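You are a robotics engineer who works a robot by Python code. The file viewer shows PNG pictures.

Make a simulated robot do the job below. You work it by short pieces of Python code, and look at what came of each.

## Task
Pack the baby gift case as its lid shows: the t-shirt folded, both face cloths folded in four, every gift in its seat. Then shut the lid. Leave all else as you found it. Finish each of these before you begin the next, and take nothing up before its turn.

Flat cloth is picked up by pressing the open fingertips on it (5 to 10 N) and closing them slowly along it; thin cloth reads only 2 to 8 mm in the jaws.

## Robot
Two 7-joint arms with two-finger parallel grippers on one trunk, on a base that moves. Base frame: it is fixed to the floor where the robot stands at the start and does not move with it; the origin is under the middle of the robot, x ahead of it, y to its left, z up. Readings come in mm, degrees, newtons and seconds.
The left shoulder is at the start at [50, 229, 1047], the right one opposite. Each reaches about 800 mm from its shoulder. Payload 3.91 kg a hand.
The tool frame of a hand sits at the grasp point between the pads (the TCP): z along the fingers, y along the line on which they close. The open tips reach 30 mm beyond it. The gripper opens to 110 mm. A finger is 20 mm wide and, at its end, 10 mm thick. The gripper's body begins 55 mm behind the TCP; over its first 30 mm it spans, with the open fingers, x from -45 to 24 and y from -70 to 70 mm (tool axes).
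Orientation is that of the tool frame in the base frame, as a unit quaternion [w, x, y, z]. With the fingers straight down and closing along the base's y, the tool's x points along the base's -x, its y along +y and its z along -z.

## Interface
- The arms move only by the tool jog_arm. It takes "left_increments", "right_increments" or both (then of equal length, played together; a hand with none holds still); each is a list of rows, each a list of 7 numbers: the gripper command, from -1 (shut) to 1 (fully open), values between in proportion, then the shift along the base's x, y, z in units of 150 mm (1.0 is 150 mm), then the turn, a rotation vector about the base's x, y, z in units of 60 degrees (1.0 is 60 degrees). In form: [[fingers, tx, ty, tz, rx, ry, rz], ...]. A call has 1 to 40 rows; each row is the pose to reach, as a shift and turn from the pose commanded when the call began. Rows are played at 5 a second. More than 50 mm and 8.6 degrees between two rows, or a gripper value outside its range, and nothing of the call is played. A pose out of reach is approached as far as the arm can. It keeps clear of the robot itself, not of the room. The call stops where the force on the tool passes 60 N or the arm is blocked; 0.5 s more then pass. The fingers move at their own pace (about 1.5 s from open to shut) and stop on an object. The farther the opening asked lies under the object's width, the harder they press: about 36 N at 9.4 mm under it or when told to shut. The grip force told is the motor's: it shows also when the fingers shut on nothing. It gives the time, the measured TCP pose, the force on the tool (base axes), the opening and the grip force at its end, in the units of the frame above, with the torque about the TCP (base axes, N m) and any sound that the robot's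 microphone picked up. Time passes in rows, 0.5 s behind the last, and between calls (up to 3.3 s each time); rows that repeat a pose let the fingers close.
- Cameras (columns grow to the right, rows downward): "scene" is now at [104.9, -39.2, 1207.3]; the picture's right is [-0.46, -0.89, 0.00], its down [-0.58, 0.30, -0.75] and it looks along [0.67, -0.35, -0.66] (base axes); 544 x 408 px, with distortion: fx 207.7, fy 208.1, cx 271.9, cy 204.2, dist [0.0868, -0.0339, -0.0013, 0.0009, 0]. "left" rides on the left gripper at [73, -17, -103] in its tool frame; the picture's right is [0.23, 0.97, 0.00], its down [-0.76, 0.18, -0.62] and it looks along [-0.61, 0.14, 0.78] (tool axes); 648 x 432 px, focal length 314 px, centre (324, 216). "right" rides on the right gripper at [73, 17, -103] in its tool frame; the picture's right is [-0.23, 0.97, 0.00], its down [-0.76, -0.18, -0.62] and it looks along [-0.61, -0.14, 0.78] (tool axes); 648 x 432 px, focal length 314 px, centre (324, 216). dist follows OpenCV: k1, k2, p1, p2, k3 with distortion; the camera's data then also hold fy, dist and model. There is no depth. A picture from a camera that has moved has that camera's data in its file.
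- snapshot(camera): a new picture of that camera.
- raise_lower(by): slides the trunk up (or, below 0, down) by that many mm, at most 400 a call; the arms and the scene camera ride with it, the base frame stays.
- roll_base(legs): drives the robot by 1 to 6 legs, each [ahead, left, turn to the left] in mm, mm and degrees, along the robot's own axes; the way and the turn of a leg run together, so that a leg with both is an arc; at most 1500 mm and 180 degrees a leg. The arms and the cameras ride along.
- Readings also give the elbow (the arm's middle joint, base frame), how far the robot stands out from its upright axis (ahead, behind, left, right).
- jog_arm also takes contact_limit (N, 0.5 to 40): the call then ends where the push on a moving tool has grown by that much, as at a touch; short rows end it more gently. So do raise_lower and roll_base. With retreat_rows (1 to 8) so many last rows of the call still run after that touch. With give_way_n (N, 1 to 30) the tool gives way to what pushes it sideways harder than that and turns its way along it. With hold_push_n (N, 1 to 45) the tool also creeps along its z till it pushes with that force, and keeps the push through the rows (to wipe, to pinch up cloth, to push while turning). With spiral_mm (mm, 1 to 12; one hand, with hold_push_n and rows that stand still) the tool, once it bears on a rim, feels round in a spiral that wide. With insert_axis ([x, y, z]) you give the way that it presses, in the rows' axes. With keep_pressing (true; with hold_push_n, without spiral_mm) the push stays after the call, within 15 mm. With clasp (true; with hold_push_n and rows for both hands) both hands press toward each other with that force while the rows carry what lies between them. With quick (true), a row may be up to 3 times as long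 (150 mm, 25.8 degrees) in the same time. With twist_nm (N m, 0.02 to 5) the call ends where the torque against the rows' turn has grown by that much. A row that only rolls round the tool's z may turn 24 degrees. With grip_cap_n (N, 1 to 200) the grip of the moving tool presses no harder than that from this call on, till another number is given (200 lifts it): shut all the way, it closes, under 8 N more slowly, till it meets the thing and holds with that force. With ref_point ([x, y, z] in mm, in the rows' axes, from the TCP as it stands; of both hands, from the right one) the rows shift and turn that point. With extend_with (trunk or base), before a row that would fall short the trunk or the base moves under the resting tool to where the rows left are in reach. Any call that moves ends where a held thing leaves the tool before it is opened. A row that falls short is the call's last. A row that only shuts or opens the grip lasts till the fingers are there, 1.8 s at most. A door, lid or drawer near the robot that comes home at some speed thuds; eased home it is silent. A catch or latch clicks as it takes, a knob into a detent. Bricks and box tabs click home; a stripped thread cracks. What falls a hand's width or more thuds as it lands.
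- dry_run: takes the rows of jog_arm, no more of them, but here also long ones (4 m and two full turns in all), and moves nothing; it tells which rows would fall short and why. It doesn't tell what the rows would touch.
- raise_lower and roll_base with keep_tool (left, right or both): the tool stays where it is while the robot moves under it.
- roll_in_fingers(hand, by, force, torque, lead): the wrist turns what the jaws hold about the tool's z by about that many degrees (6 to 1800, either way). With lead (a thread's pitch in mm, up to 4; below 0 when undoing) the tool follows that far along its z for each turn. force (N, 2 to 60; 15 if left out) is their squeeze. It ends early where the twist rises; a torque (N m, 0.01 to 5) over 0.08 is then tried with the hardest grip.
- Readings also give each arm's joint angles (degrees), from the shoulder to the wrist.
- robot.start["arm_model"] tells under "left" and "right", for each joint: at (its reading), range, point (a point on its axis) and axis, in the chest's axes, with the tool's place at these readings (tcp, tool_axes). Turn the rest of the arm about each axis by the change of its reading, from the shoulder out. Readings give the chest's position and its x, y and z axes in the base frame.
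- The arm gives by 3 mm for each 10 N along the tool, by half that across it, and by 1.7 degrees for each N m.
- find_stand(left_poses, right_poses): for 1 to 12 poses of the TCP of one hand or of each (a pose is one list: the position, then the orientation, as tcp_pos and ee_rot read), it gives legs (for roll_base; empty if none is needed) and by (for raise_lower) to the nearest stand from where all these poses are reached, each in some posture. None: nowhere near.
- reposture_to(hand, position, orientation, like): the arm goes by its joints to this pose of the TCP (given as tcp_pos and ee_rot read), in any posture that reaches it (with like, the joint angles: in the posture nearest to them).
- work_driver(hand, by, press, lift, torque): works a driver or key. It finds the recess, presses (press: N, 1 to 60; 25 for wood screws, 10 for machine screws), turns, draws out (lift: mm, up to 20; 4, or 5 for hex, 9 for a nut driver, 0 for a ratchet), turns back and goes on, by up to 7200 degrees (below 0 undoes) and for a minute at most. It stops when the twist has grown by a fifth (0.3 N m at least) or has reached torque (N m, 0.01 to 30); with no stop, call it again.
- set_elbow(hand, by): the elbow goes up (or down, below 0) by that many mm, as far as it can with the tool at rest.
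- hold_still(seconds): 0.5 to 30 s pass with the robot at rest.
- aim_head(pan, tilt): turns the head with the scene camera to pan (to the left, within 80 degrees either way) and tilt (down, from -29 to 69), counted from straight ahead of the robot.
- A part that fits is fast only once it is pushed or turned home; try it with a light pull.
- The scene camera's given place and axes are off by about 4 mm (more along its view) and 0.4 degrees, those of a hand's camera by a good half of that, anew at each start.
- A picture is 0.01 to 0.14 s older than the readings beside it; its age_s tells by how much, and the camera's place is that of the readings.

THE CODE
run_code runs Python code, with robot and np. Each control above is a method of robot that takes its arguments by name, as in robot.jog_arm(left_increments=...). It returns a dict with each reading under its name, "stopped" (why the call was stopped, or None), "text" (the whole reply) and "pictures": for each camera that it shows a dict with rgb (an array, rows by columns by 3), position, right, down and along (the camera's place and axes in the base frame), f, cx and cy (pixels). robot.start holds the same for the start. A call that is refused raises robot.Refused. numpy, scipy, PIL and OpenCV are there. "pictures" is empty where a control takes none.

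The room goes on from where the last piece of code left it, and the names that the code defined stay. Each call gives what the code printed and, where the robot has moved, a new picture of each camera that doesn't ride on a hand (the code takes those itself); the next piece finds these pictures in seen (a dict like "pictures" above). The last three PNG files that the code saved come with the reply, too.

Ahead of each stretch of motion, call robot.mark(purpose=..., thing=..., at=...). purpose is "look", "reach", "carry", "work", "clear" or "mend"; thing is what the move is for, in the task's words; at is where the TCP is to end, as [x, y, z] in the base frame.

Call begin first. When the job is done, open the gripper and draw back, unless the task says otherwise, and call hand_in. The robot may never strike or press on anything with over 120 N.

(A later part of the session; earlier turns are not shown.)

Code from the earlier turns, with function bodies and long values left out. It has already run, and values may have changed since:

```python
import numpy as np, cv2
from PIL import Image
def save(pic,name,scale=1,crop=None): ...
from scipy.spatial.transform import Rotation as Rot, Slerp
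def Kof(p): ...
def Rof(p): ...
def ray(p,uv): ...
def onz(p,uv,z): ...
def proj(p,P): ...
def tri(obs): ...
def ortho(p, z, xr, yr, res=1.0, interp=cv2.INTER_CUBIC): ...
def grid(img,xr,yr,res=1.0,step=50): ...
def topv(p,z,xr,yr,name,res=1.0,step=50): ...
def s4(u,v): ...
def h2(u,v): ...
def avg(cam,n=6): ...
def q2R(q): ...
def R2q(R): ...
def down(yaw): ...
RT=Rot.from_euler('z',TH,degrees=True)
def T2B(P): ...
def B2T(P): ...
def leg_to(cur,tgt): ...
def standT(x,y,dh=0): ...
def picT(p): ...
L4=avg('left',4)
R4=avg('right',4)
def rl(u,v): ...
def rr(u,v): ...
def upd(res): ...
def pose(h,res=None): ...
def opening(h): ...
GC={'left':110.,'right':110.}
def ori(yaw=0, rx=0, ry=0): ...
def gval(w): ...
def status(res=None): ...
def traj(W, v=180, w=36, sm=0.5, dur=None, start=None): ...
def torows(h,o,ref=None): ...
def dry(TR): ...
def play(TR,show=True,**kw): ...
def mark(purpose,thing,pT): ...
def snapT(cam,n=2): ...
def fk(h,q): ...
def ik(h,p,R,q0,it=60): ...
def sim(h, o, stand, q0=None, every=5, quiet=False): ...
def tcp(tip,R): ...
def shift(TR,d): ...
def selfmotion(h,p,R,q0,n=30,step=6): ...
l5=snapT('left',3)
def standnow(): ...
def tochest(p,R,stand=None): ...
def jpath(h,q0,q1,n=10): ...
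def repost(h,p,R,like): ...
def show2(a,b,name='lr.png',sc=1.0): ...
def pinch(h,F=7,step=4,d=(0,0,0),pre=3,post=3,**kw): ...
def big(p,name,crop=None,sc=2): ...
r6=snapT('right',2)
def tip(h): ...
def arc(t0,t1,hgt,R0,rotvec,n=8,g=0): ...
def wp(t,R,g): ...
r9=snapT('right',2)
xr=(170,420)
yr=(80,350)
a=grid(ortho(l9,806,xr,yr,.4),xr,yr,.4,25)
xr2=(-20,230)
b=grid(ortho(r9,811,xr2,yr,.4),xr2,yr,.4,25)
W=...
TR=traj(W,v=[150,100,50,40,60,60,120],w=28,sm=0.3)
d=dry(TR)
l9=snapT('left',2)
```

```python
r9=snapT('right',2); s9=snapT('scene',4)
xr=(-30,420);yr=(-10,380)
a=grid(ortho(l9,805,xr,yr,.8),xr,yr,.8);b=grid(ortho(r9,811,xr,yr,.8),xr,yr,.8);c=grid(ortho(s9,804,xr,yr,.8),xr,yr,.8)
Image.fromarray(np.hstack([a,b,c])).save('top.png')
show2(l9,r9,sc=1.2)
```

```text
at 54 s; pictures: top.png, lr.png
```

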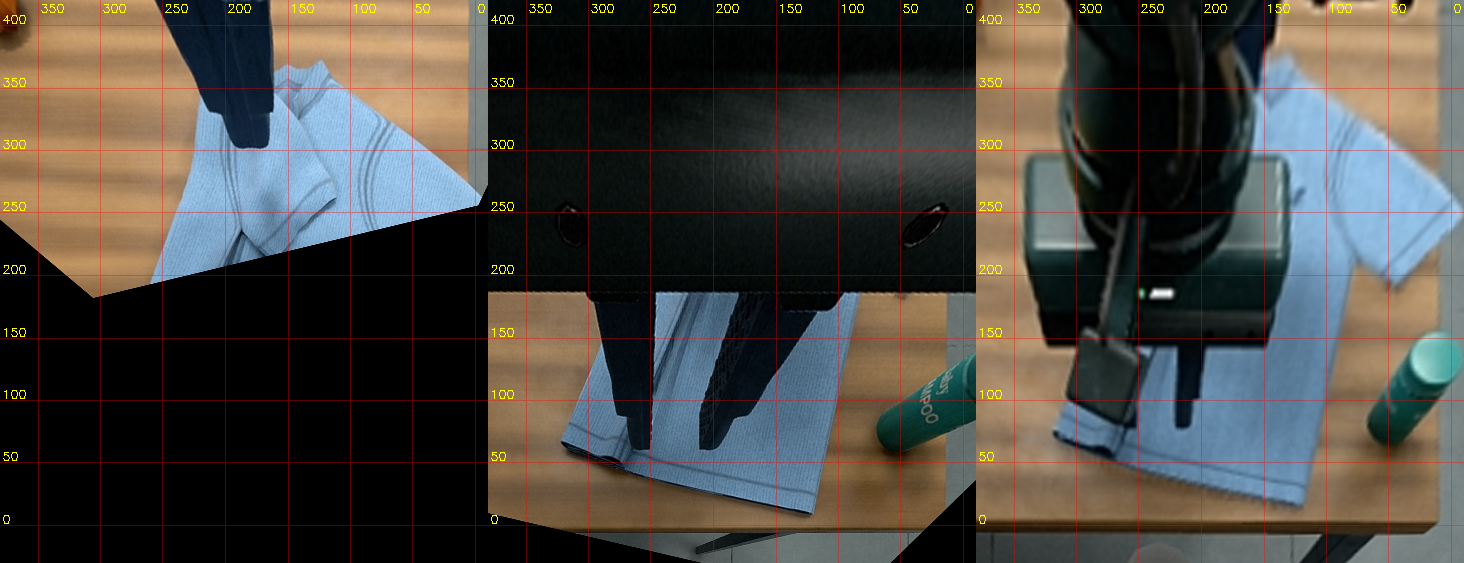

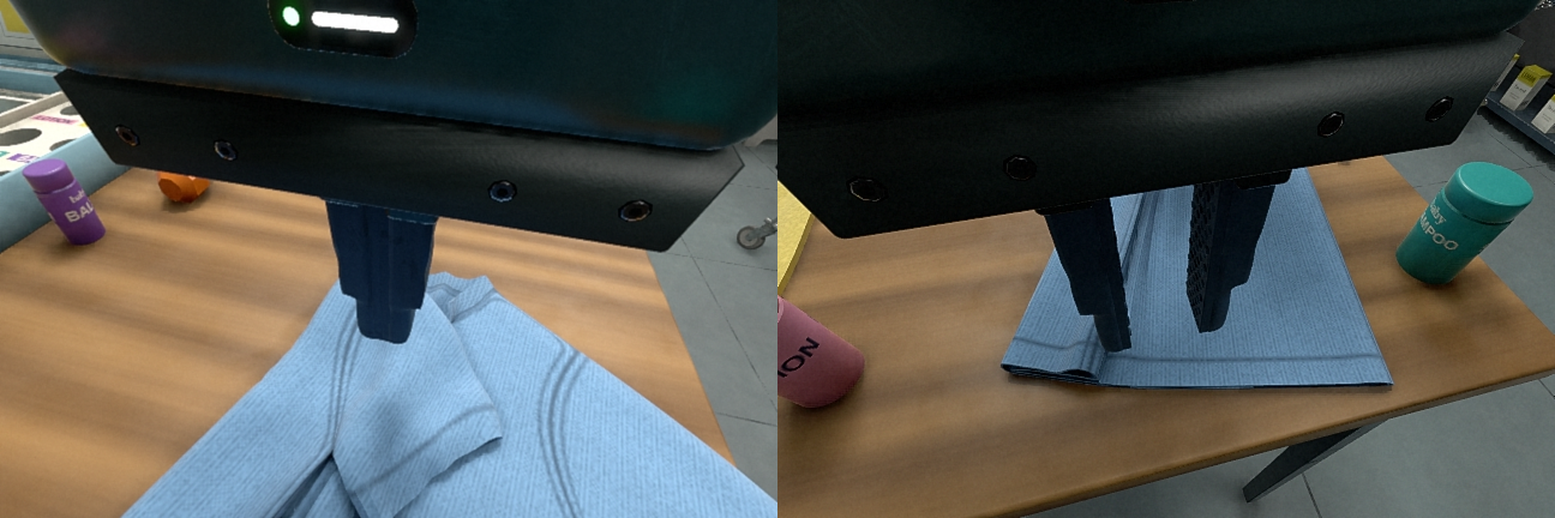

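```python
def touch(h,p,R=None,g=None,lim=2.5,show=False):
    return play(traj({h:[(p,R,g)]},v=20,sm=0.2),show=show,contact_limit=lim)
mark('mend','t-shirt (draw it straight again)',[276,305,836])
play(traj({'left':[([276,216,870],ori(-6),0),([276,216,848],)]},sm=0.4),show=False)
touch('left',[276,216,826],show=True)
p,R=pose('left')
TR=traj({'left':[(p+[0,90,0],ori(8),0)]},v=50,sm=0.4)
play(TR,hold_push_n=3)
l9=snapT('left',2);r9=snapT('right',2); s9=snapT('scene',4)
def top3(l,r,s,xr=(-30,420),yr=(-10,380),res=.8,zl=805,zr=811,zs=804):
    ims=[grid(ortho(p,z,xr,yr,res),xr,yr,res) for p,z in ((l,zl),(r,zr),(s,zs)) if p is not None]
    Image.fromarray(np.hstack(ims)).save('top.png')
top3(l9,r9,s9); show2(l9,r9,sc=1.2)
```

```text
t 57.1 stopped stopped in row 6 (left hand): the force on the tool changed by as much as was asked; the commanded pose now lies on the row's line, as far along as the tool got
left p [275.6 215.6 835.1] z [ 0. -0. -1.] y [ 0.11  0.99 -0.  ] F [-0.2 -0.   1.6] open 0.0 gf 28.3 elb [  73.  438. 1050.] q [91, -1, -98, 50, -84, 84, -135]
right p [ 38.8 235.  904.7] z [ 0.  0. -1.] y [-0.  1.  0.] F [ 0.  -0.1  0. ] open 24.2 gf 0.1 elb [  56.  -64. 1123.] q [105, 17, -95, 115, -77, 84, -83]
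base [-282.  236.] 0.1 chest z 1047.8 out [610.0, 300.0, 300.0, 350.0]
  >> left joints allow a turn about the tool's z of: [30.0, -310.0]
  >> stopped in row 6 (left hand): the force on the tool changed by as much as was asked; the commanded pose now lies on the row's line, as far along as the tool got
t 59.7 stopped None
left p [275.1 306.4 834.7] z [ 0. -0. -1.] y [-0.14  0.99 -0.  ] F [ 0.1 -1.   2.4] open 0.0 gf 28.0 elb [  67.  523. 1055.] q [92, 15, -98, 65, -85, 84, -122]
right p [ 38.8 235.  904.8] z [ 0.  0. -1.] y [-0.  1.  0.] F [0.1 0.1 0.1] open 24.2 gf 0.1 elb [  56.  -64. 1123.] q [105, 17, -95, 115, -77, 84, -83]
base [-282.  236.] 0.1 chest z 1047.8 out [610.0, 300.0, 360.0, 350.0]
  >> left joints allow a turn about the tool's z of: [50.0, -290.0]
at 60 s; pictures: scene, top.png, lr.png
```

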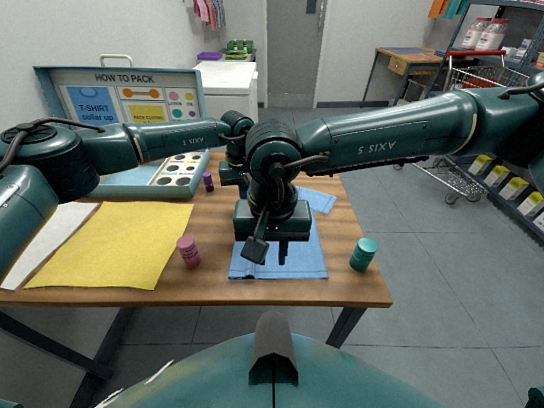

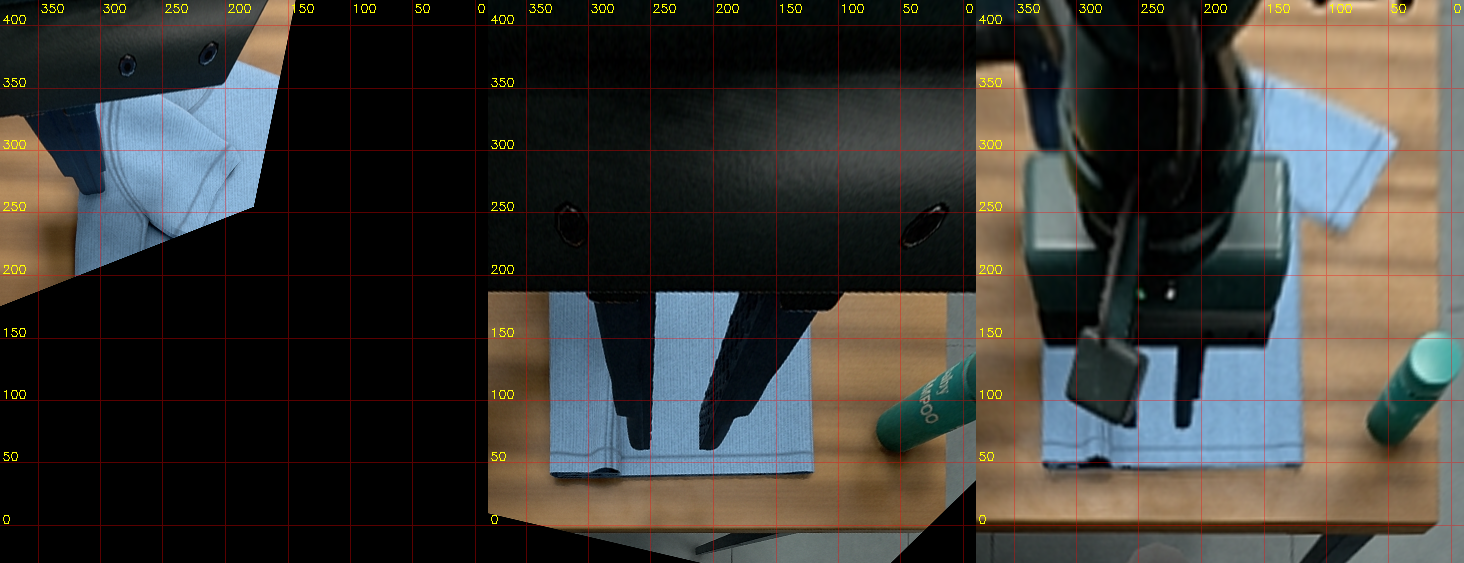

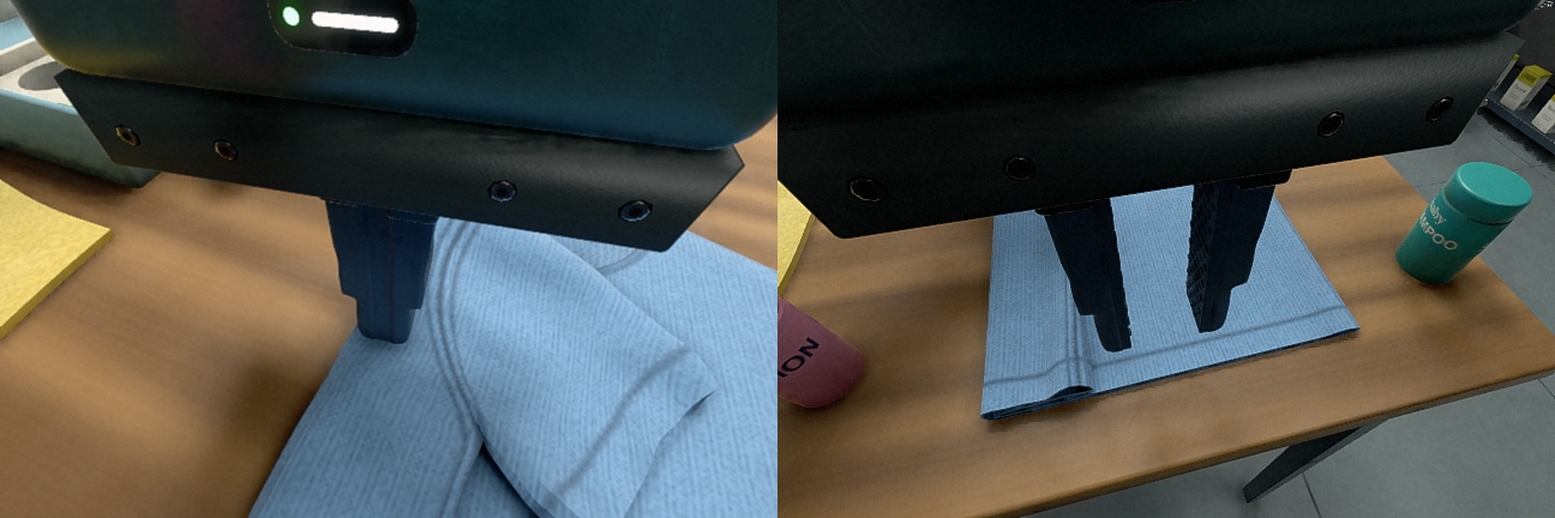

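```python
W={'left':[([275,308,890],ori(8),0),([170,330,915],ori(4),12),([70,270,915],ori(),23),([56,140,890],ori(),23)],
   'right':[([50,170,915],ori(),24),([150,80,925],ori(-15),24),([250,72,905],ori(-30),24),([275,78,875],ori(-32),24)]}
TR=traj(W)
mark('reach','t-shirt (right sleeve and hem corner)',[56,140,890])
d=dry(TR)
if 'short' not in d['text']: play(TR)
l9=snapT('left',2);r9=snapT('right',2); s9=snapT('scene',4)
a=grid(ortho(l9,803,(0,160),(60,260),.3),(0,160),(60,260),.3,10)
b=grid(ortho(r9,808,(200,360),(0,200),.3),(200,360),(0,200),.3,10)
Image.fromarray(np.hstack([a,b])).save('top.png'); show2(l9,r9,sc=1.2)
```

```text
dry 16 rows: every row is in reach
t 63.3 stopped None
left p [ 55.8 139.2 888.4] z [-0.  0. -1.] y [-0.  1.  0.] F [0.1 0.1 0.1] open 22.0 gf 0.1 elb [  69.  438. 1099.] q [100, -1, -94, 96, -80, 86, -84]
right p [275.   78.5 874.8] z [ 0.  0. -1.] y [0.53 0.85 0.  ] F [ 0.1 -0.1  0.2] open 24.2 gf 0.0 elb [  46. -117. 1081.] q [97, 27, -99, 72, -82, 86, -104]
base [-282.  236.] 0.1 chest z 1047.9 out [610.0, 300.0, 300.0, 420.0]
  >> left joints allow a turn about the tool's z of: [80.0, -290.0]
  >> right joints allow a turn about the tool's z of: [280.0, -60.0]
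at 63 s; pictures: scene, top.png, lr.png
```

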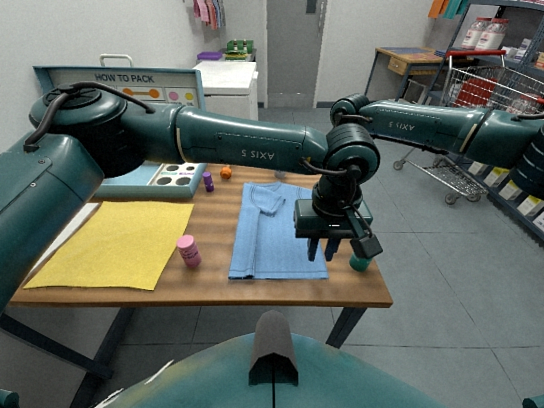

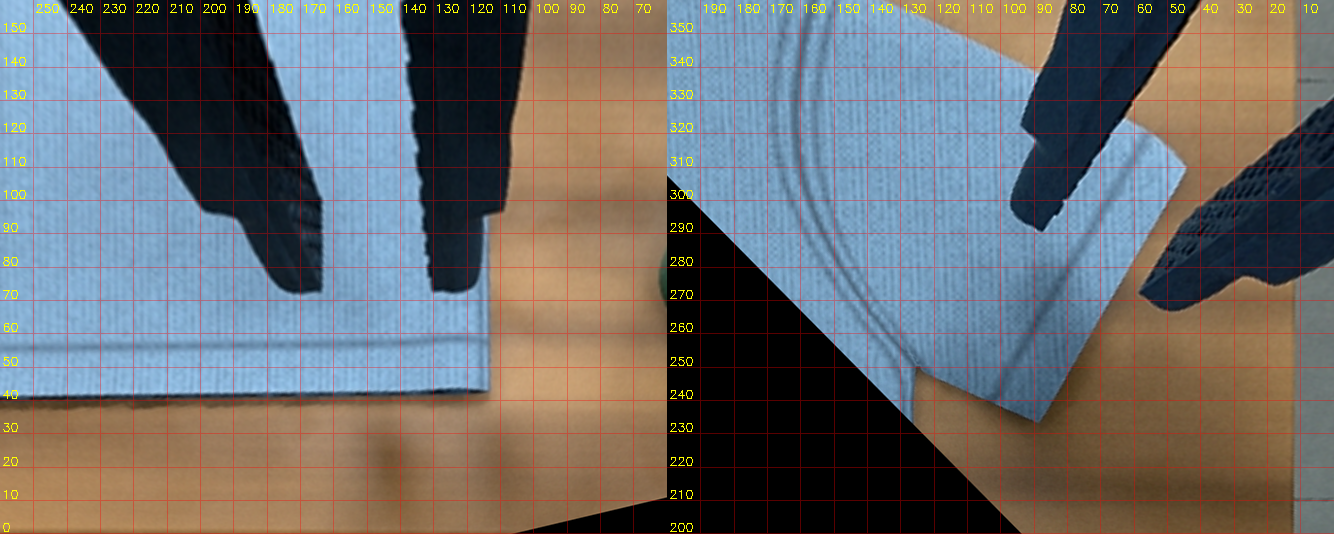

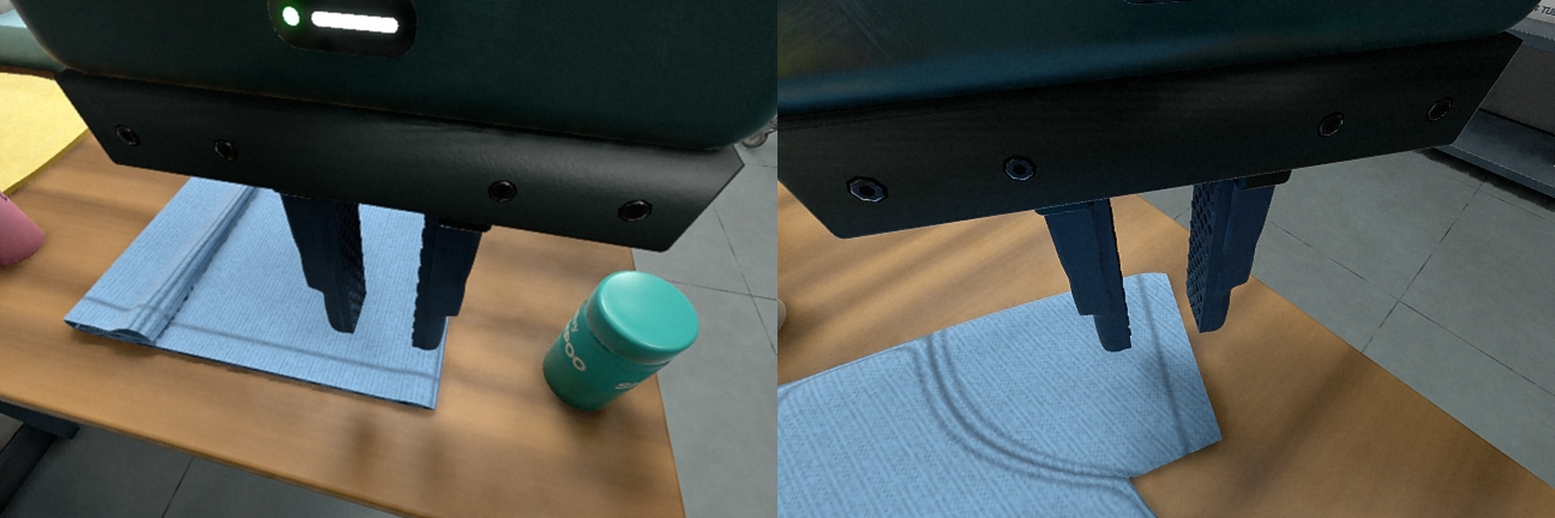

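```python
CAM={'left':dict(position=np.array([73,-17,-103.]),right=np.array([0.2254,0.9743,0]),down=np.array([-0.7601,0.1759,-0.6255]),along=np.array([-0.6094,0.141,0.7802]),f=314.5,cx=324,cy=216)}
def camtool(h,pT,res=None):
    p,R=pose(h,res); q=dict(pT); q['position']=R.inv().apply(pT['position']-p)
    for k in ('right','down','along'): q[k]=R.inv().apply(pT[k])
    return q
cl=camtool('left',l9); cr=camtool('right',r9); print(cl['position'],cr['position'])
tiles=[]
for c,lst in ((cl,[(L4,110),(l5,39.4),(l9,22.0)]),(cr,[(R4,110),(r6,30.7),(r9,24.2)])):
    row=[]
    for p,w in lst:
        for sg in (1,-1):
            uv=proj(c,[10,sg*w/2,30]); u0,v0=int(round(uv[0]))-16,int(round(uv[1]))-16
            t=cv2.resize(np.clip((p['rgb'][v0:v0+32,u0:u0+32]/255.)**0.6*255,0,255).astype(np.uint8),None,fx=7,fy=7,interpolation=cv2.INTER_CUBIC)
            for P,col in (([10,sg*w/2,30],(255,0,0)),([-10,sg*w/2,30],(0,255,0)),([10,sg*(w/2+10),30],(255,255,0))):
                x=proj(c,P); cv2.circle(t,(int((x[0]-u0+.5)*7),int((x[1]-v0+.5)*7)),3,col,-1)
            row.append(t); print(w,sg,uv.round(1),u0,v0)
    tiles.append(np.hstack(row))
Image.fromarray(np.vstack(tiles)).save('cal.png')
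```

```text
[  73.33266214  -16.99592941 -102.93861786] [  73.46823397   17.47589628 -102.73082131]
110 1 [438.8 170.1] 423 154
110 -1 [205.8 120.2] 190 104
39.4 1 [369.4 155.3] 353 139
39.4 -1 [286.1 137.4] 270 121
22.0 1 [351.6 151.5] 336 135
22.0 -1 [305.1 141.5] 289 125
110 1 [440.1 122. ] 424 106
110 -1 [207.3 171.7] 191 156
30.7 1 [350.4 141.1] 334 125
30.7 -1 [285.7 155. ] 270 139
24.2 1 [343.4 142.6] 327 127
24.2 -1 [292.3 153.5] 276 138
at 63 s; pictures: cal.png
```

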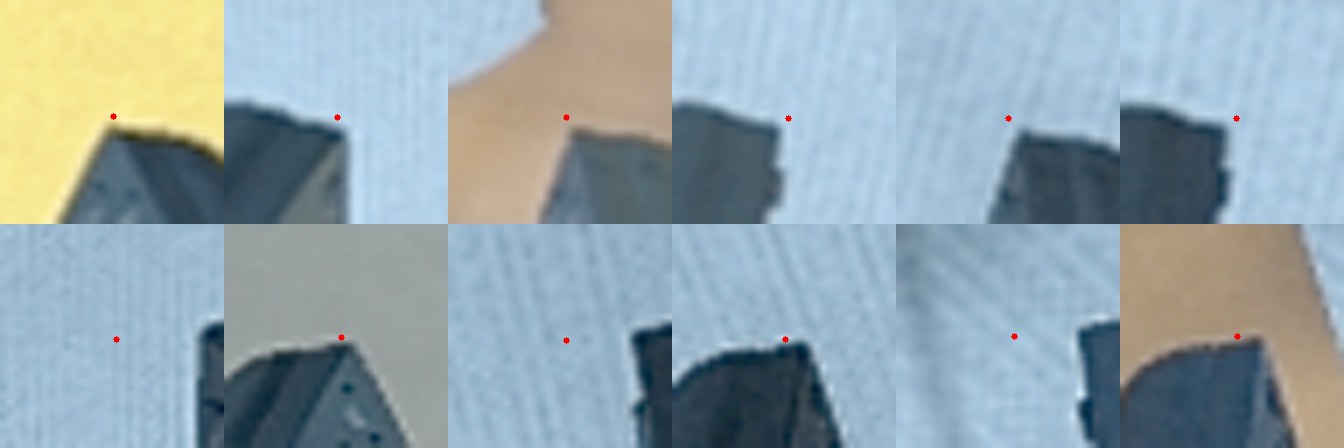

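```python
from scipy.optimize import least_squares
obs={'left':[(110,1,438.2,171.6),(110,-1,206.9,121.9),(39.4,1,370.5,156.9),(39.4,-1,284.9,138.6),(22,1,353.5,153.2),(22,-1,303.8,142.6)],
     'right':[(110,1,452.2,120.4),(110,-1,208.4,172.4),(30.7,1,359.8,139.8),(30.7,-1,288.5,155.5),(24.2,1,352.5,141.5),(24.2,-1,295.6,153.9)]}
DC={}
for h,c in (('left',cl),('right',cr)):
    def f(x):
        q=dict(c); q['position']=c['position']+x[:3]
        return np.concatenate([proj(q,[10,sg*(w/2+x[3]),30])-[u,v] for w,sg,u,v in obs[h]])
    s=least_squares(f,np.zeros(4)); print(h,s.x.round(2),np.abs(s.fun).max().round(2)); DC[h]=s.x[:3]
def snapH(h,n=2):
    p=snapT(h,n); p['position']=p['position']+pose(h)[1].apply(DC[h]); return p
l9=snapH('left');r9=snapH('right')
a=grid(ortho(l9,803,(0,160),(60,260),.3),(0,160),(60,260),.3,10)
b=grid(ortho(r9,807.5,(200,360),(0,200),.3),(200,360),(0,200),.3,10)
Image.fromarray(np.hstack([a,b])).save('top.png')
topv(s9,805,(0,420),(50,400),'top2.png',.5,25)
```

```text
left [ 2.21 -0.66 -3.14  1.09] 0.22
right [-1.02 -3.09  3.07  1.08] 0.28
at 63 s; pictures: top.png, top2.png
```

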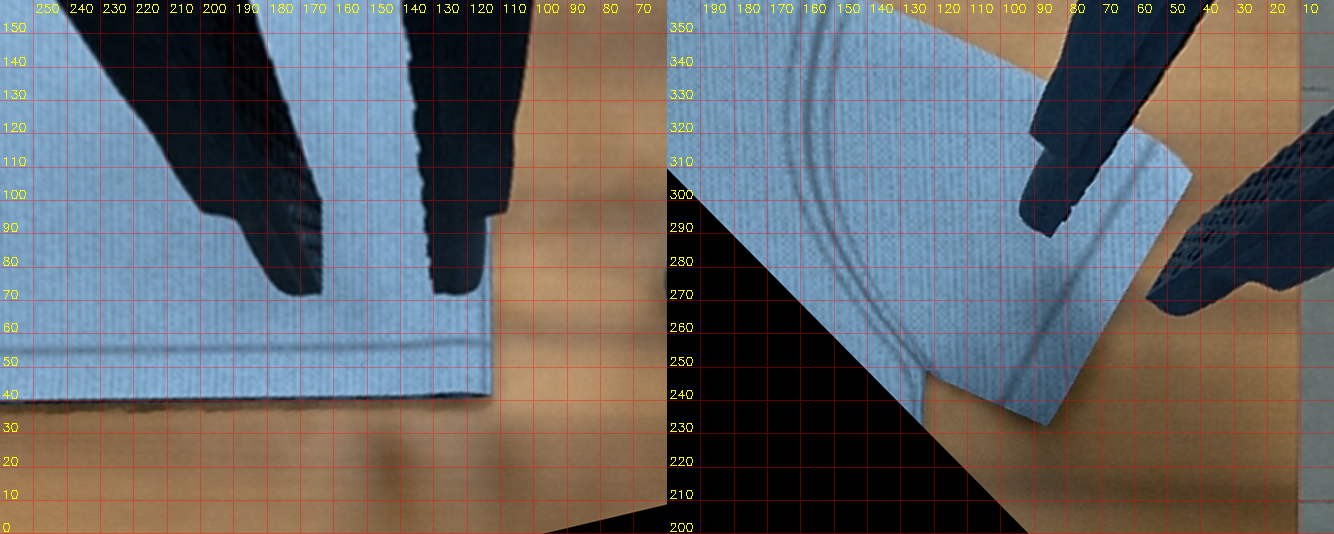

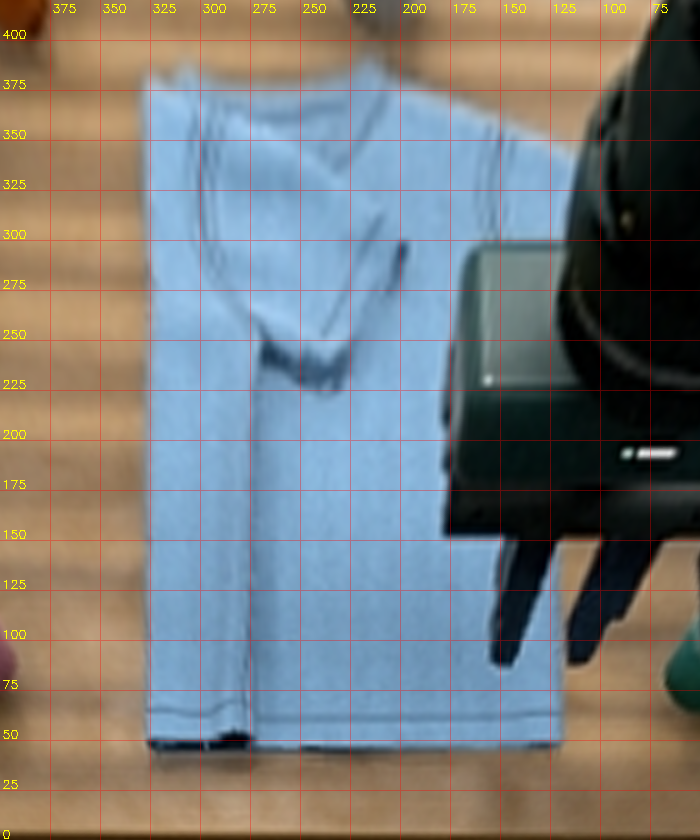

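```python
mark('reach','t-shirt (right sleeve and hem corner)',[279.5,80.4,838])
play(traj({'left':[([55,129.5,842],ori(),23)],'right':[([279.5,80.4,846],ori(-30),24)]},v=120,sm=0.4),show=False)
rows={h+'_increments':[[gval(GC[h]),0,0,-k*2.0/150,0,0,0] for k in range(1,11)] for h in ('left','right')}
res=upd(robot.jog_arm(**rows,contact_limit=2.5)); status()
l9=snapH('left');r9=snapH('right'); show2(l9,r9,sc=1.2)
```

```text
t 66.2 stopped stopped in row 6 (right hand): the force on the tool changed by as much as was asked; the commanded pose now lies on the row's line, as far along as the tool got
left p [ 55.2 129.3 835. ] z [ 0.  0. -1.] y [0. 1. 0.] F [ 0.1 -0.1  0. ] open 22.0 gf 0.0 elb [  70.  426. 1071.] q [95, -3, -98, 94, -86, 81, -83]
right p [279.6  80.  840.4] z [ 0.  0. -1.] y [0.5  0.87 0.  ] F [ 0.4 -0.4  1.6] open 23.2 gf 0.1 elb [  50. -111. 1064.] q [94, 26, -100, 70, -84, 83, -106]
base [-282.  236.] 0.1 chest z 1047.9 out [620.0, 300.0, 300.0, 420.0]
  >> left joints allow a turn about the tool's z of: [80.0, -270.0]
  >> right joints allow a turn about the tool's z of: [280.0, -60.0]
  >> stopped in row 6 (right hand): the force on the tool changed by as much as was asked; the commanded pose now lies on the row's line, as far along as the tool got
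at 66 s; pictures: scene, lr.png
```

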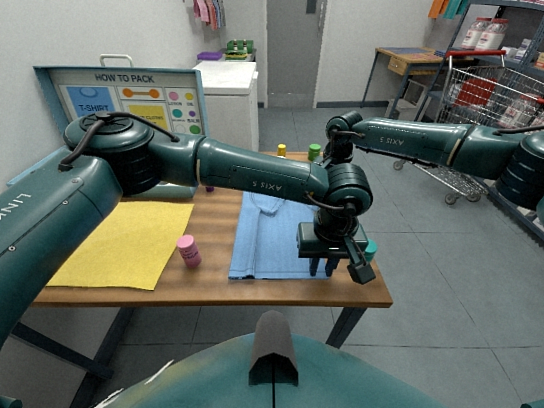

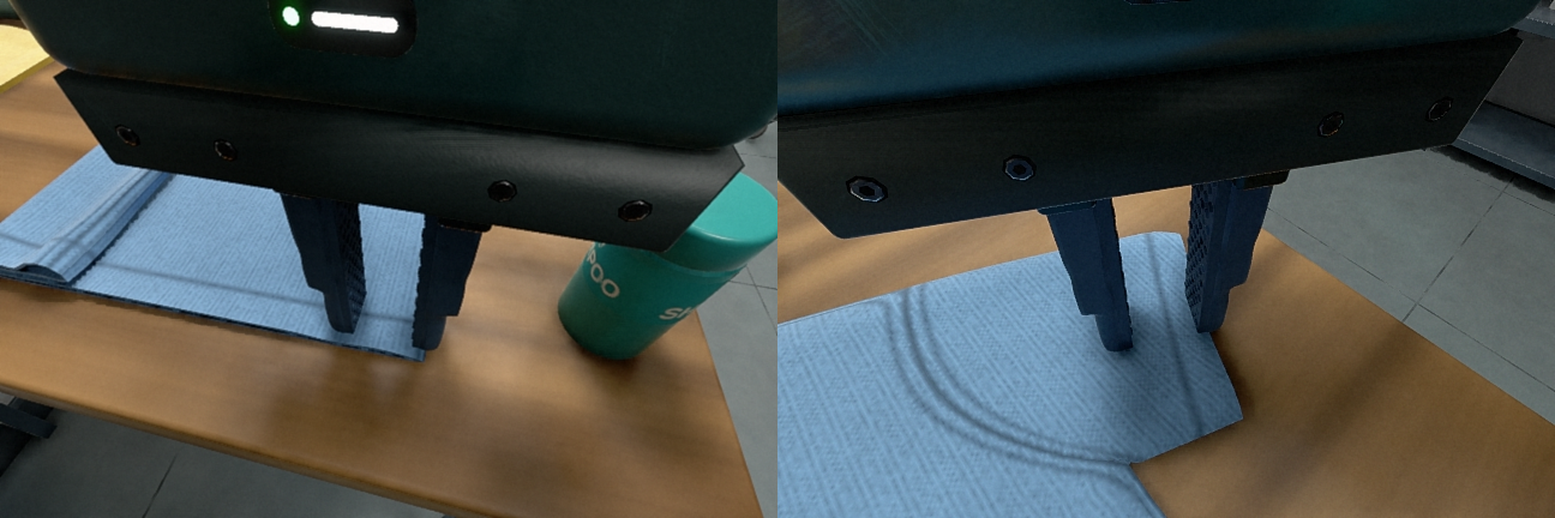

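```python
def pinch2(D,F=7,n=6,pre=4,post=2):
    rows={}
    for h,d in D.items():
        w0=GC[h]; fs=[0]*pre+[k/n for k in range(1,n+1)]+[1]*post
        rows[h+'_increments']=[[gval(w0*(1-f))]+(RT.apply(np.array(d,float)*f)/150).tolist()+[0,0,0] for f in fs]
    res=upd(robot.jog_arm(**rows,hold_push_n=F))
    for h in D: GC[h]=0
    status(); return res
mark('work','t-shirt (pinch right sleeve and hem corner)',[285.5,90.8,839])
pinch2({'left':(0,11,0),'right':(6,10.4,0)})
l9=snapH('left');r9=snapH('right'); show2(l9,r9,sc=1.2)
def lean(yaw,n,deg):
    n=np.array([n[0],n[1],0.]); n/=np.linalg.norm(n)
    return Rot.from_rotvec(np.cross([0,0,1.],n)*deg,degrees=True)*ori(yaw)
def arc2(t0,t1,hgt,R0,R1,n=8,g=0):
    return arc(t0,t1,hgt,R0,(R1*R0.inv()).as_rotvec(degrees=True),n,g)
tl,tr=tip('left'),tip('right'); print(tl,tr)
W={'left':arc2(tl+[0,0,2],[55,202,817],24,ori(),ori(rx=-35)),'right':arc2(tr+[0,0,2],[tr[0],260,830],68,ori(-30),lean(30,(-.5,.865),30))}
TR=traj(W,v=100,w=28)
d=dry(TR)
```

```text
t 68.8 stopped None
left p [ 55.1 139.5 832.5] z [ 0.   -0.01 -1.  ] y [ 0.01  1.   -0.01] F [-0.6 -1.9  7.7] open 2.2 gf 5.6 elb [  72.  436. 1069.] q [94, -1, -99, 96, -87, 80, -83]
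right p [285.1  89.1 840.3] z [ 0. -0. -1.] y [ 0.5   0.87 -0.  ] F [-1.1 -2.   7.4] open 4.7 gf 7.7 elb [  55. -100. 1062.] q [93, 24, -100, 67, -84, 83, -107]
base [-282.  236.] 0.1 chest z 1048.0 out [620.0, 300.0, 300.0, 400.0]
  >> left joints allow a turn about the tool's z of: [80.0, -270.0]
  >> right joints allow a turn about the tool's z of: [280.0, -60.0]
[ 55.22755344 139.35314394 802.50059978] [285.15508765  89.04194655 810.30006   ]
dry 16 rows: every row is in reach
at 69 s; pictures: scene, lr.png
```

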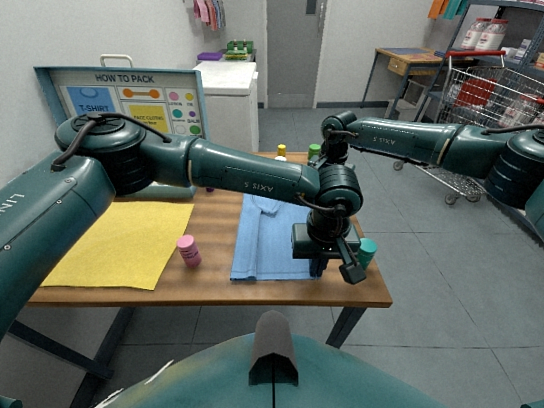

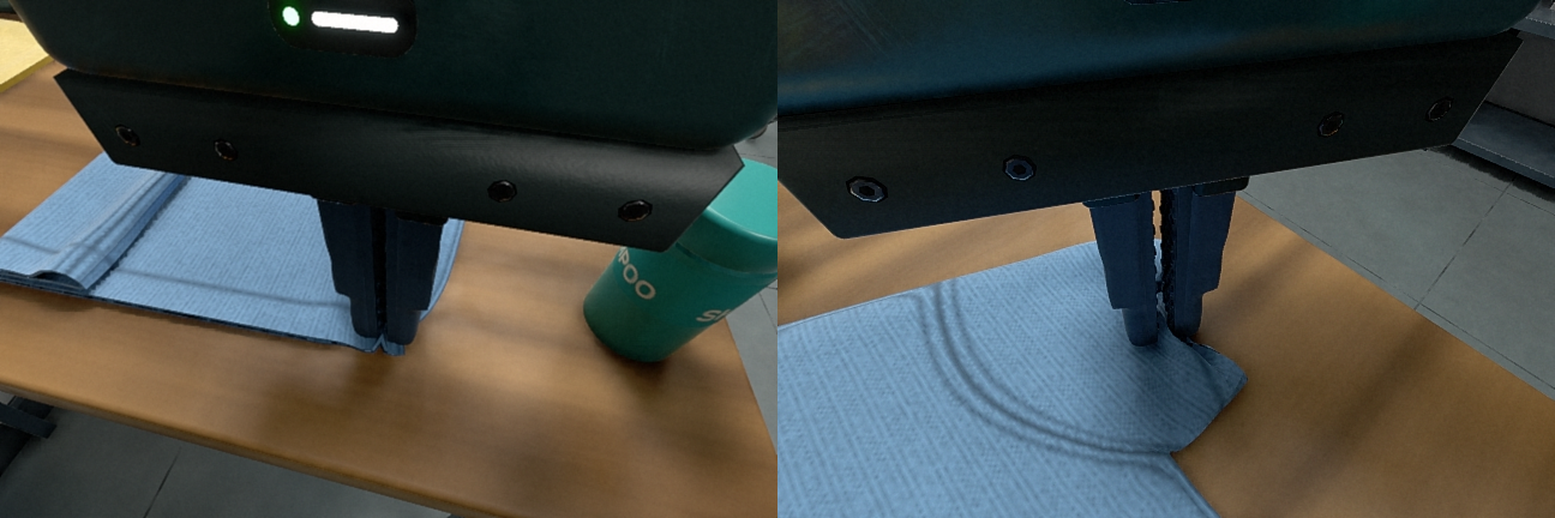

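```python
mark('work','t-shirt (fold the right side in)',W['right'][-1][0])
play(TR)
l9=snapH('left');r9=snapH('right'); s9=snapT('scene',4); show2(l9,r9,sc=1.2)
topv(s9,805,(0,420),(50,400),'top2.png',.5,25)
```

```text
t 72.3 stopped None
left p [ 55.4 221.  838.3] z [ 0.   -0.57 -0.82] y [-0.    0.82 -0.57] F [ 0.3 -0.1  0.3] open 2.2 gf 6.0 elb [  24.  628. 1012.] q [82, 36, -93, 123, -98, 53, -92]
right p [278.2 274.4 852.5] z [ 0.25 -0.43 -0.87] y [-0.43  0.75 -0.5 ] F [-0.   0.1  0.3] open 4.0 gf 5.4 elb [  50.  122. 1065.] q [95, -18, -111, 40, -96, 93, -152]
base [-282.  236.] 0.1 chest z 1048.1 out [600.0, 300.0, 450.0, 300.0]
  >> left joints allow a turn about the tool's z of: [80.0, -270.0]
  >> right joints allow a turn about the tool's z of: [320.0, -20.0]
at 72 s; pictures: scene, lr.png, top2.png
```

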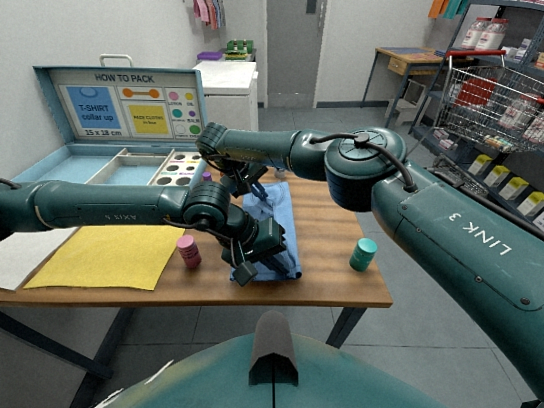

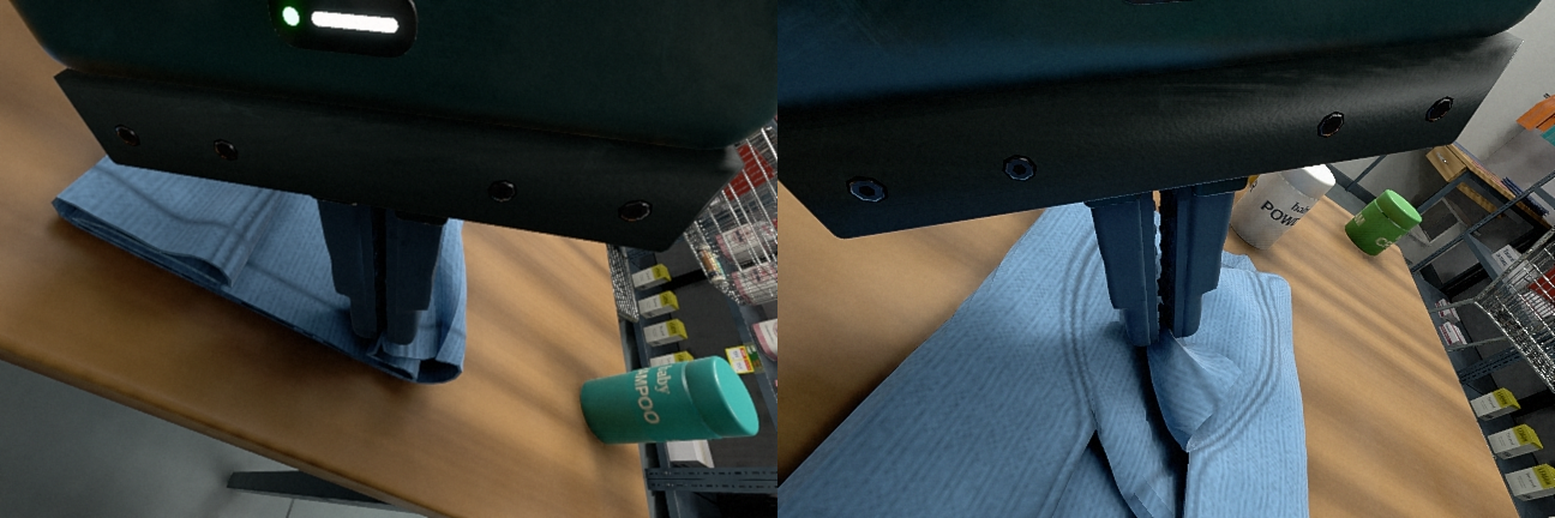

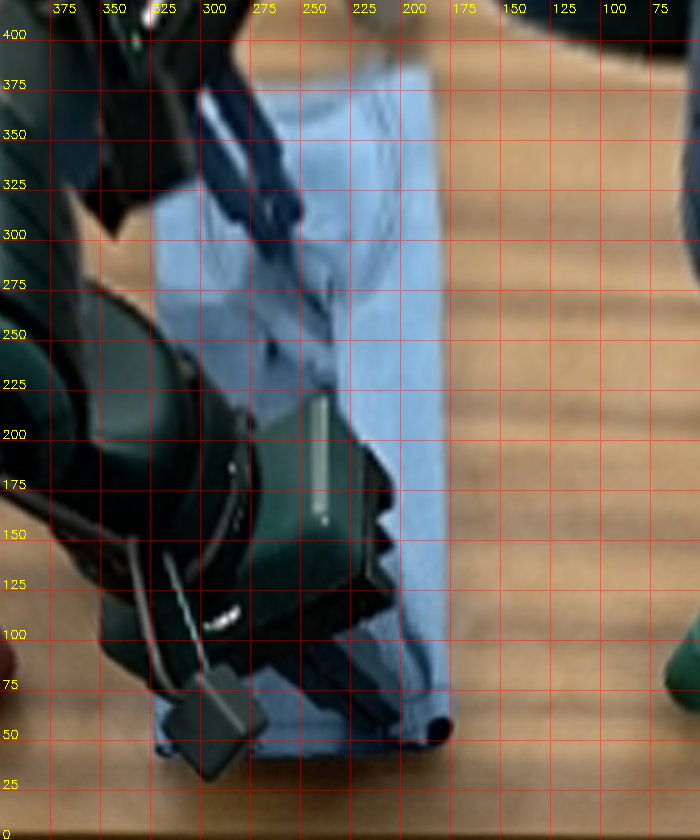

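```python
big(r9,'r.png',(200,150,480,432),4)
topv(r9,816,(180,420),(130,370),'top.png',.3,20)
```

```text
at 72 s; pictures: r.png, top.png
```

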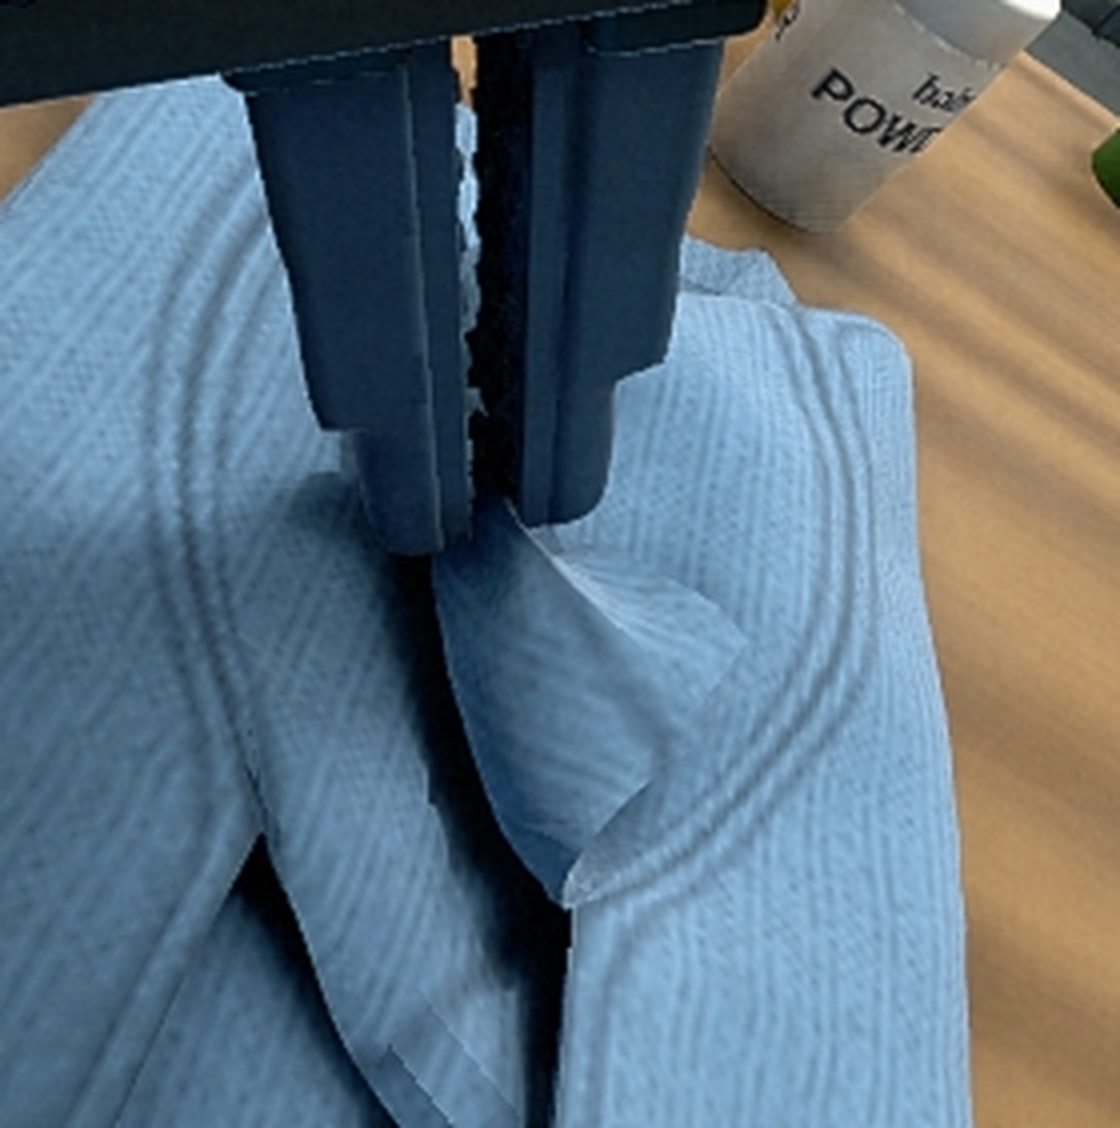

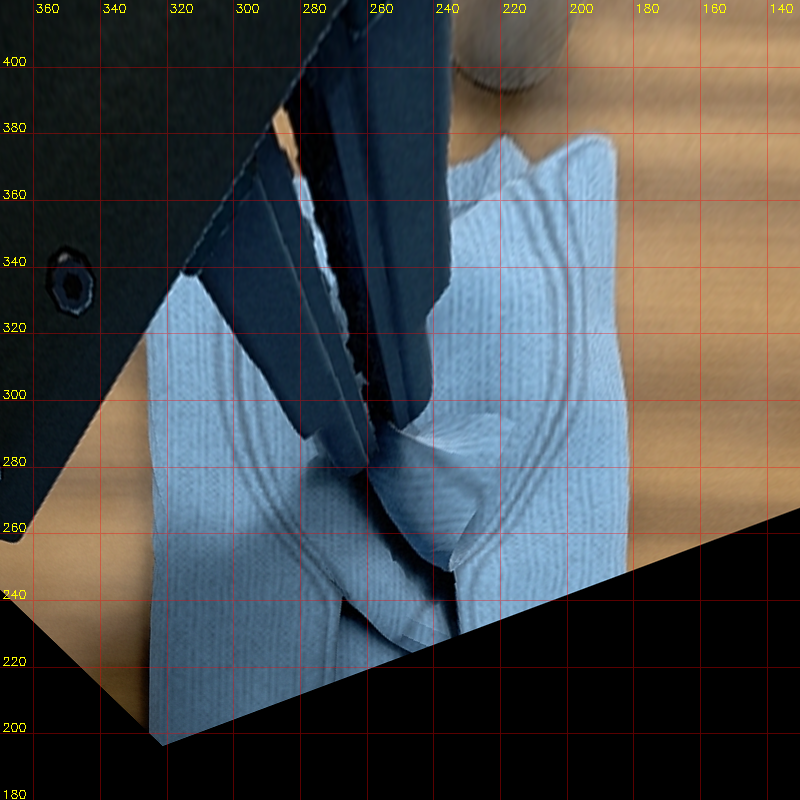

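```python
nn=np.array([-.5,.865,0]); t0=tip('right'); print(t0,tip('left'))
W={'left':[wp([55,210,819],ori(rx=-30),14),wp([55,232,817],ori(rx=-15),24),wp([55,244,818],ori(rx=-8),24),wp([55,270,885],ori(),24)],
   'right':[wp(t0+nn*6+[0,0,1],lean(30,nn,26),16),wp(t0+nn*24+[0,0,0],lean(28,nn,12),28),wp(t0+nn*34+[0,0,4],lean(25,nn,6),28),wp([275,255,885],ori(15,ry=-8),28)]}
TR=traj(W,v=[50,60,60,150],w=28,sm=0.3)
mark('clear','t-shirt (let go of the right side)',W['right'][-1][0])
d=dry(TR)
if 'short' not in d['text']: play(TR)
l9=snapH('left');r9=snapH('right'); show2(l9,r9,sc=1.2)
top3(l9,r9,None,(0,420),(120,380),.45,806,816)
```

```text
[285.59036833 261.43271684 826.4887888 ] [ 55.42715344 203.94621802 813.59328398]
dry 9 rows: every row is in reach
t 74.7 stopped None
left p [ 54.6 269.8 915.1] z [-0. -0. -1.] y [-0.  1. -0.] F [ 0.3 -0.2 -0.2] open 24.8 gf 0.0 elb [  47.  570. 1116.] q [104, 24, -93, 116, -77, 87, -88]
right p [271.1 254.8 914.6] z [ 0.14 -0.   -0.99] y [-0.26  0.97 -0.04] F [ 0.  -0.1 -0.2] open 28.8 gf 0.1 elb [  69.   11. 1100.] q [100, 3, -96, 61, -85, 86, -137]
base [-282.  236.] 0.1 chest z 1047.9 out [600.0, 300.0, 390.0, 300.0]
  >> left joints allow a turn about the tool's z of: [80.0, -310.0]
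  >> right joints allow a turn about the tool's z of: [310.0, -30.0]
at 75 s; pictures: scene, lr.png, top.png
```

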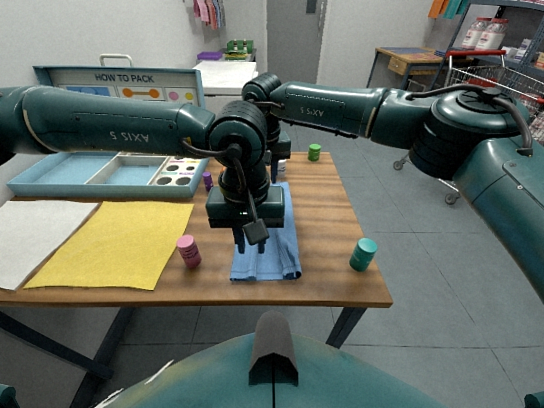

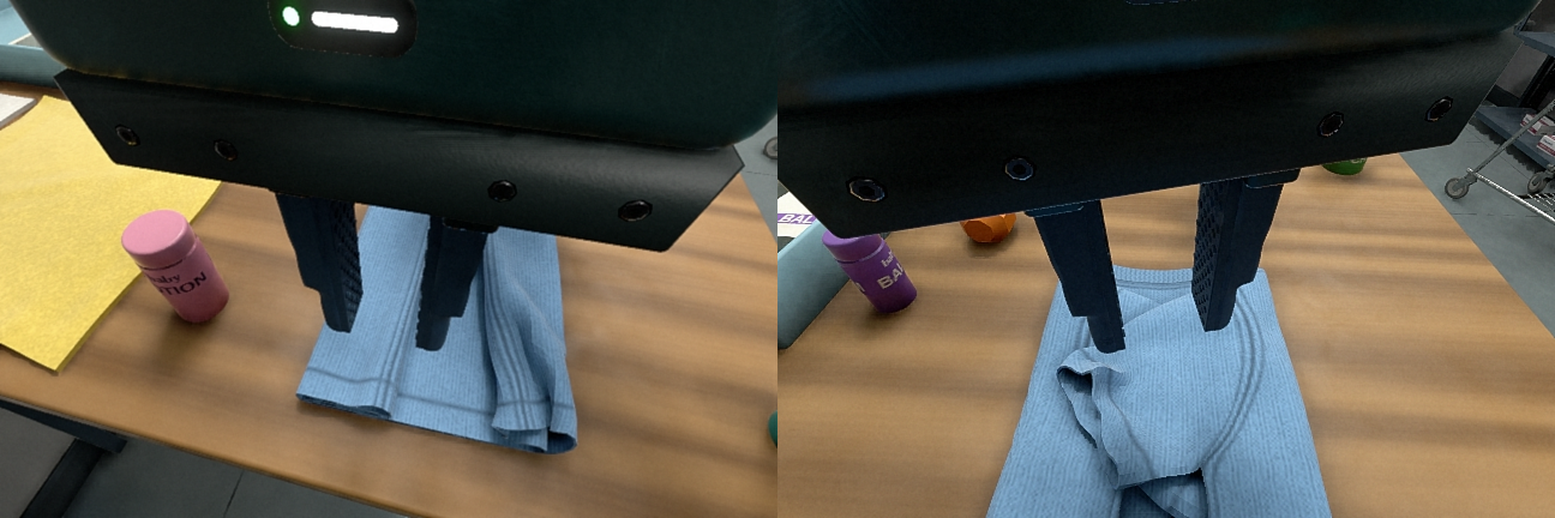

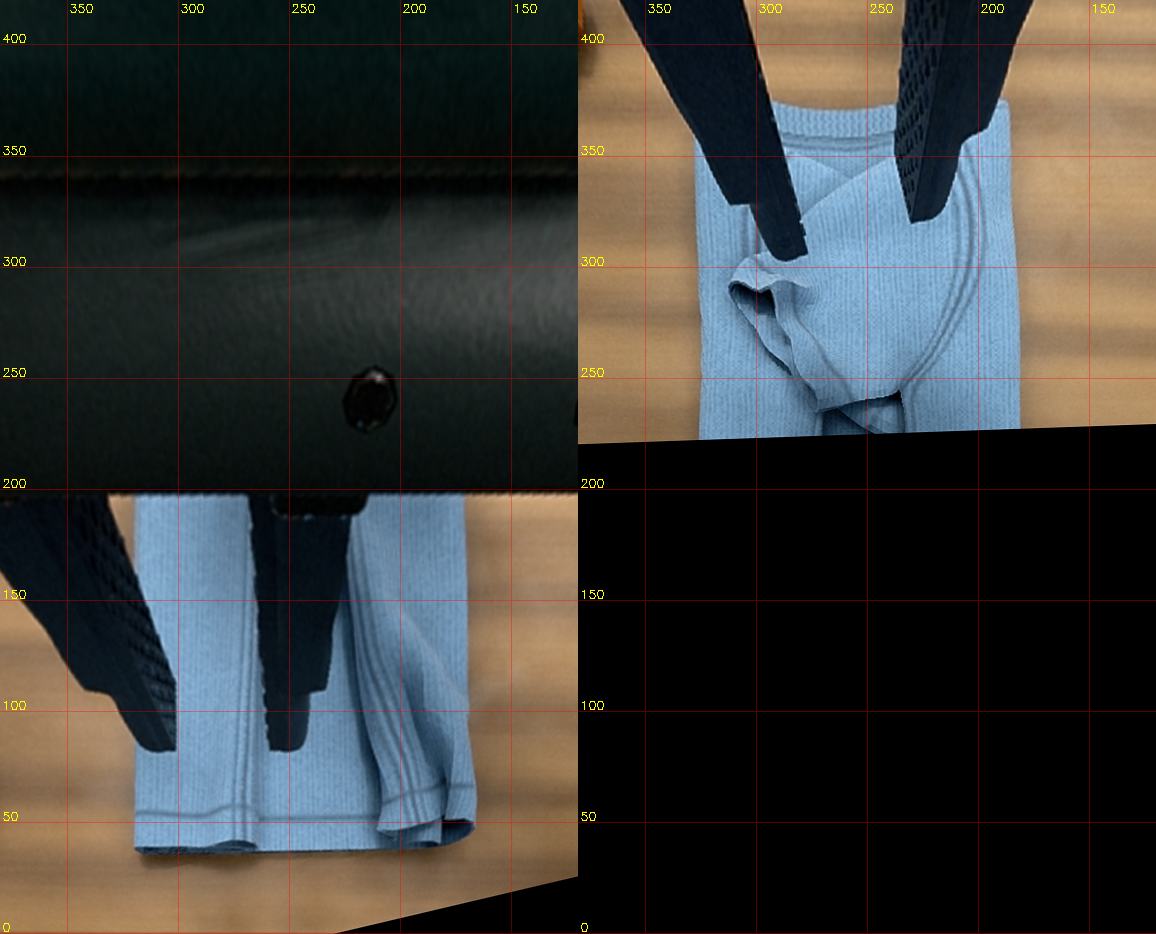

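```python
big(l9,'l.png',(230,230,510,400),5); big(r9,'r.png',(190,200,450,432),4.5)
```

```text
at 75 s; pictures: l.png, r.png
```

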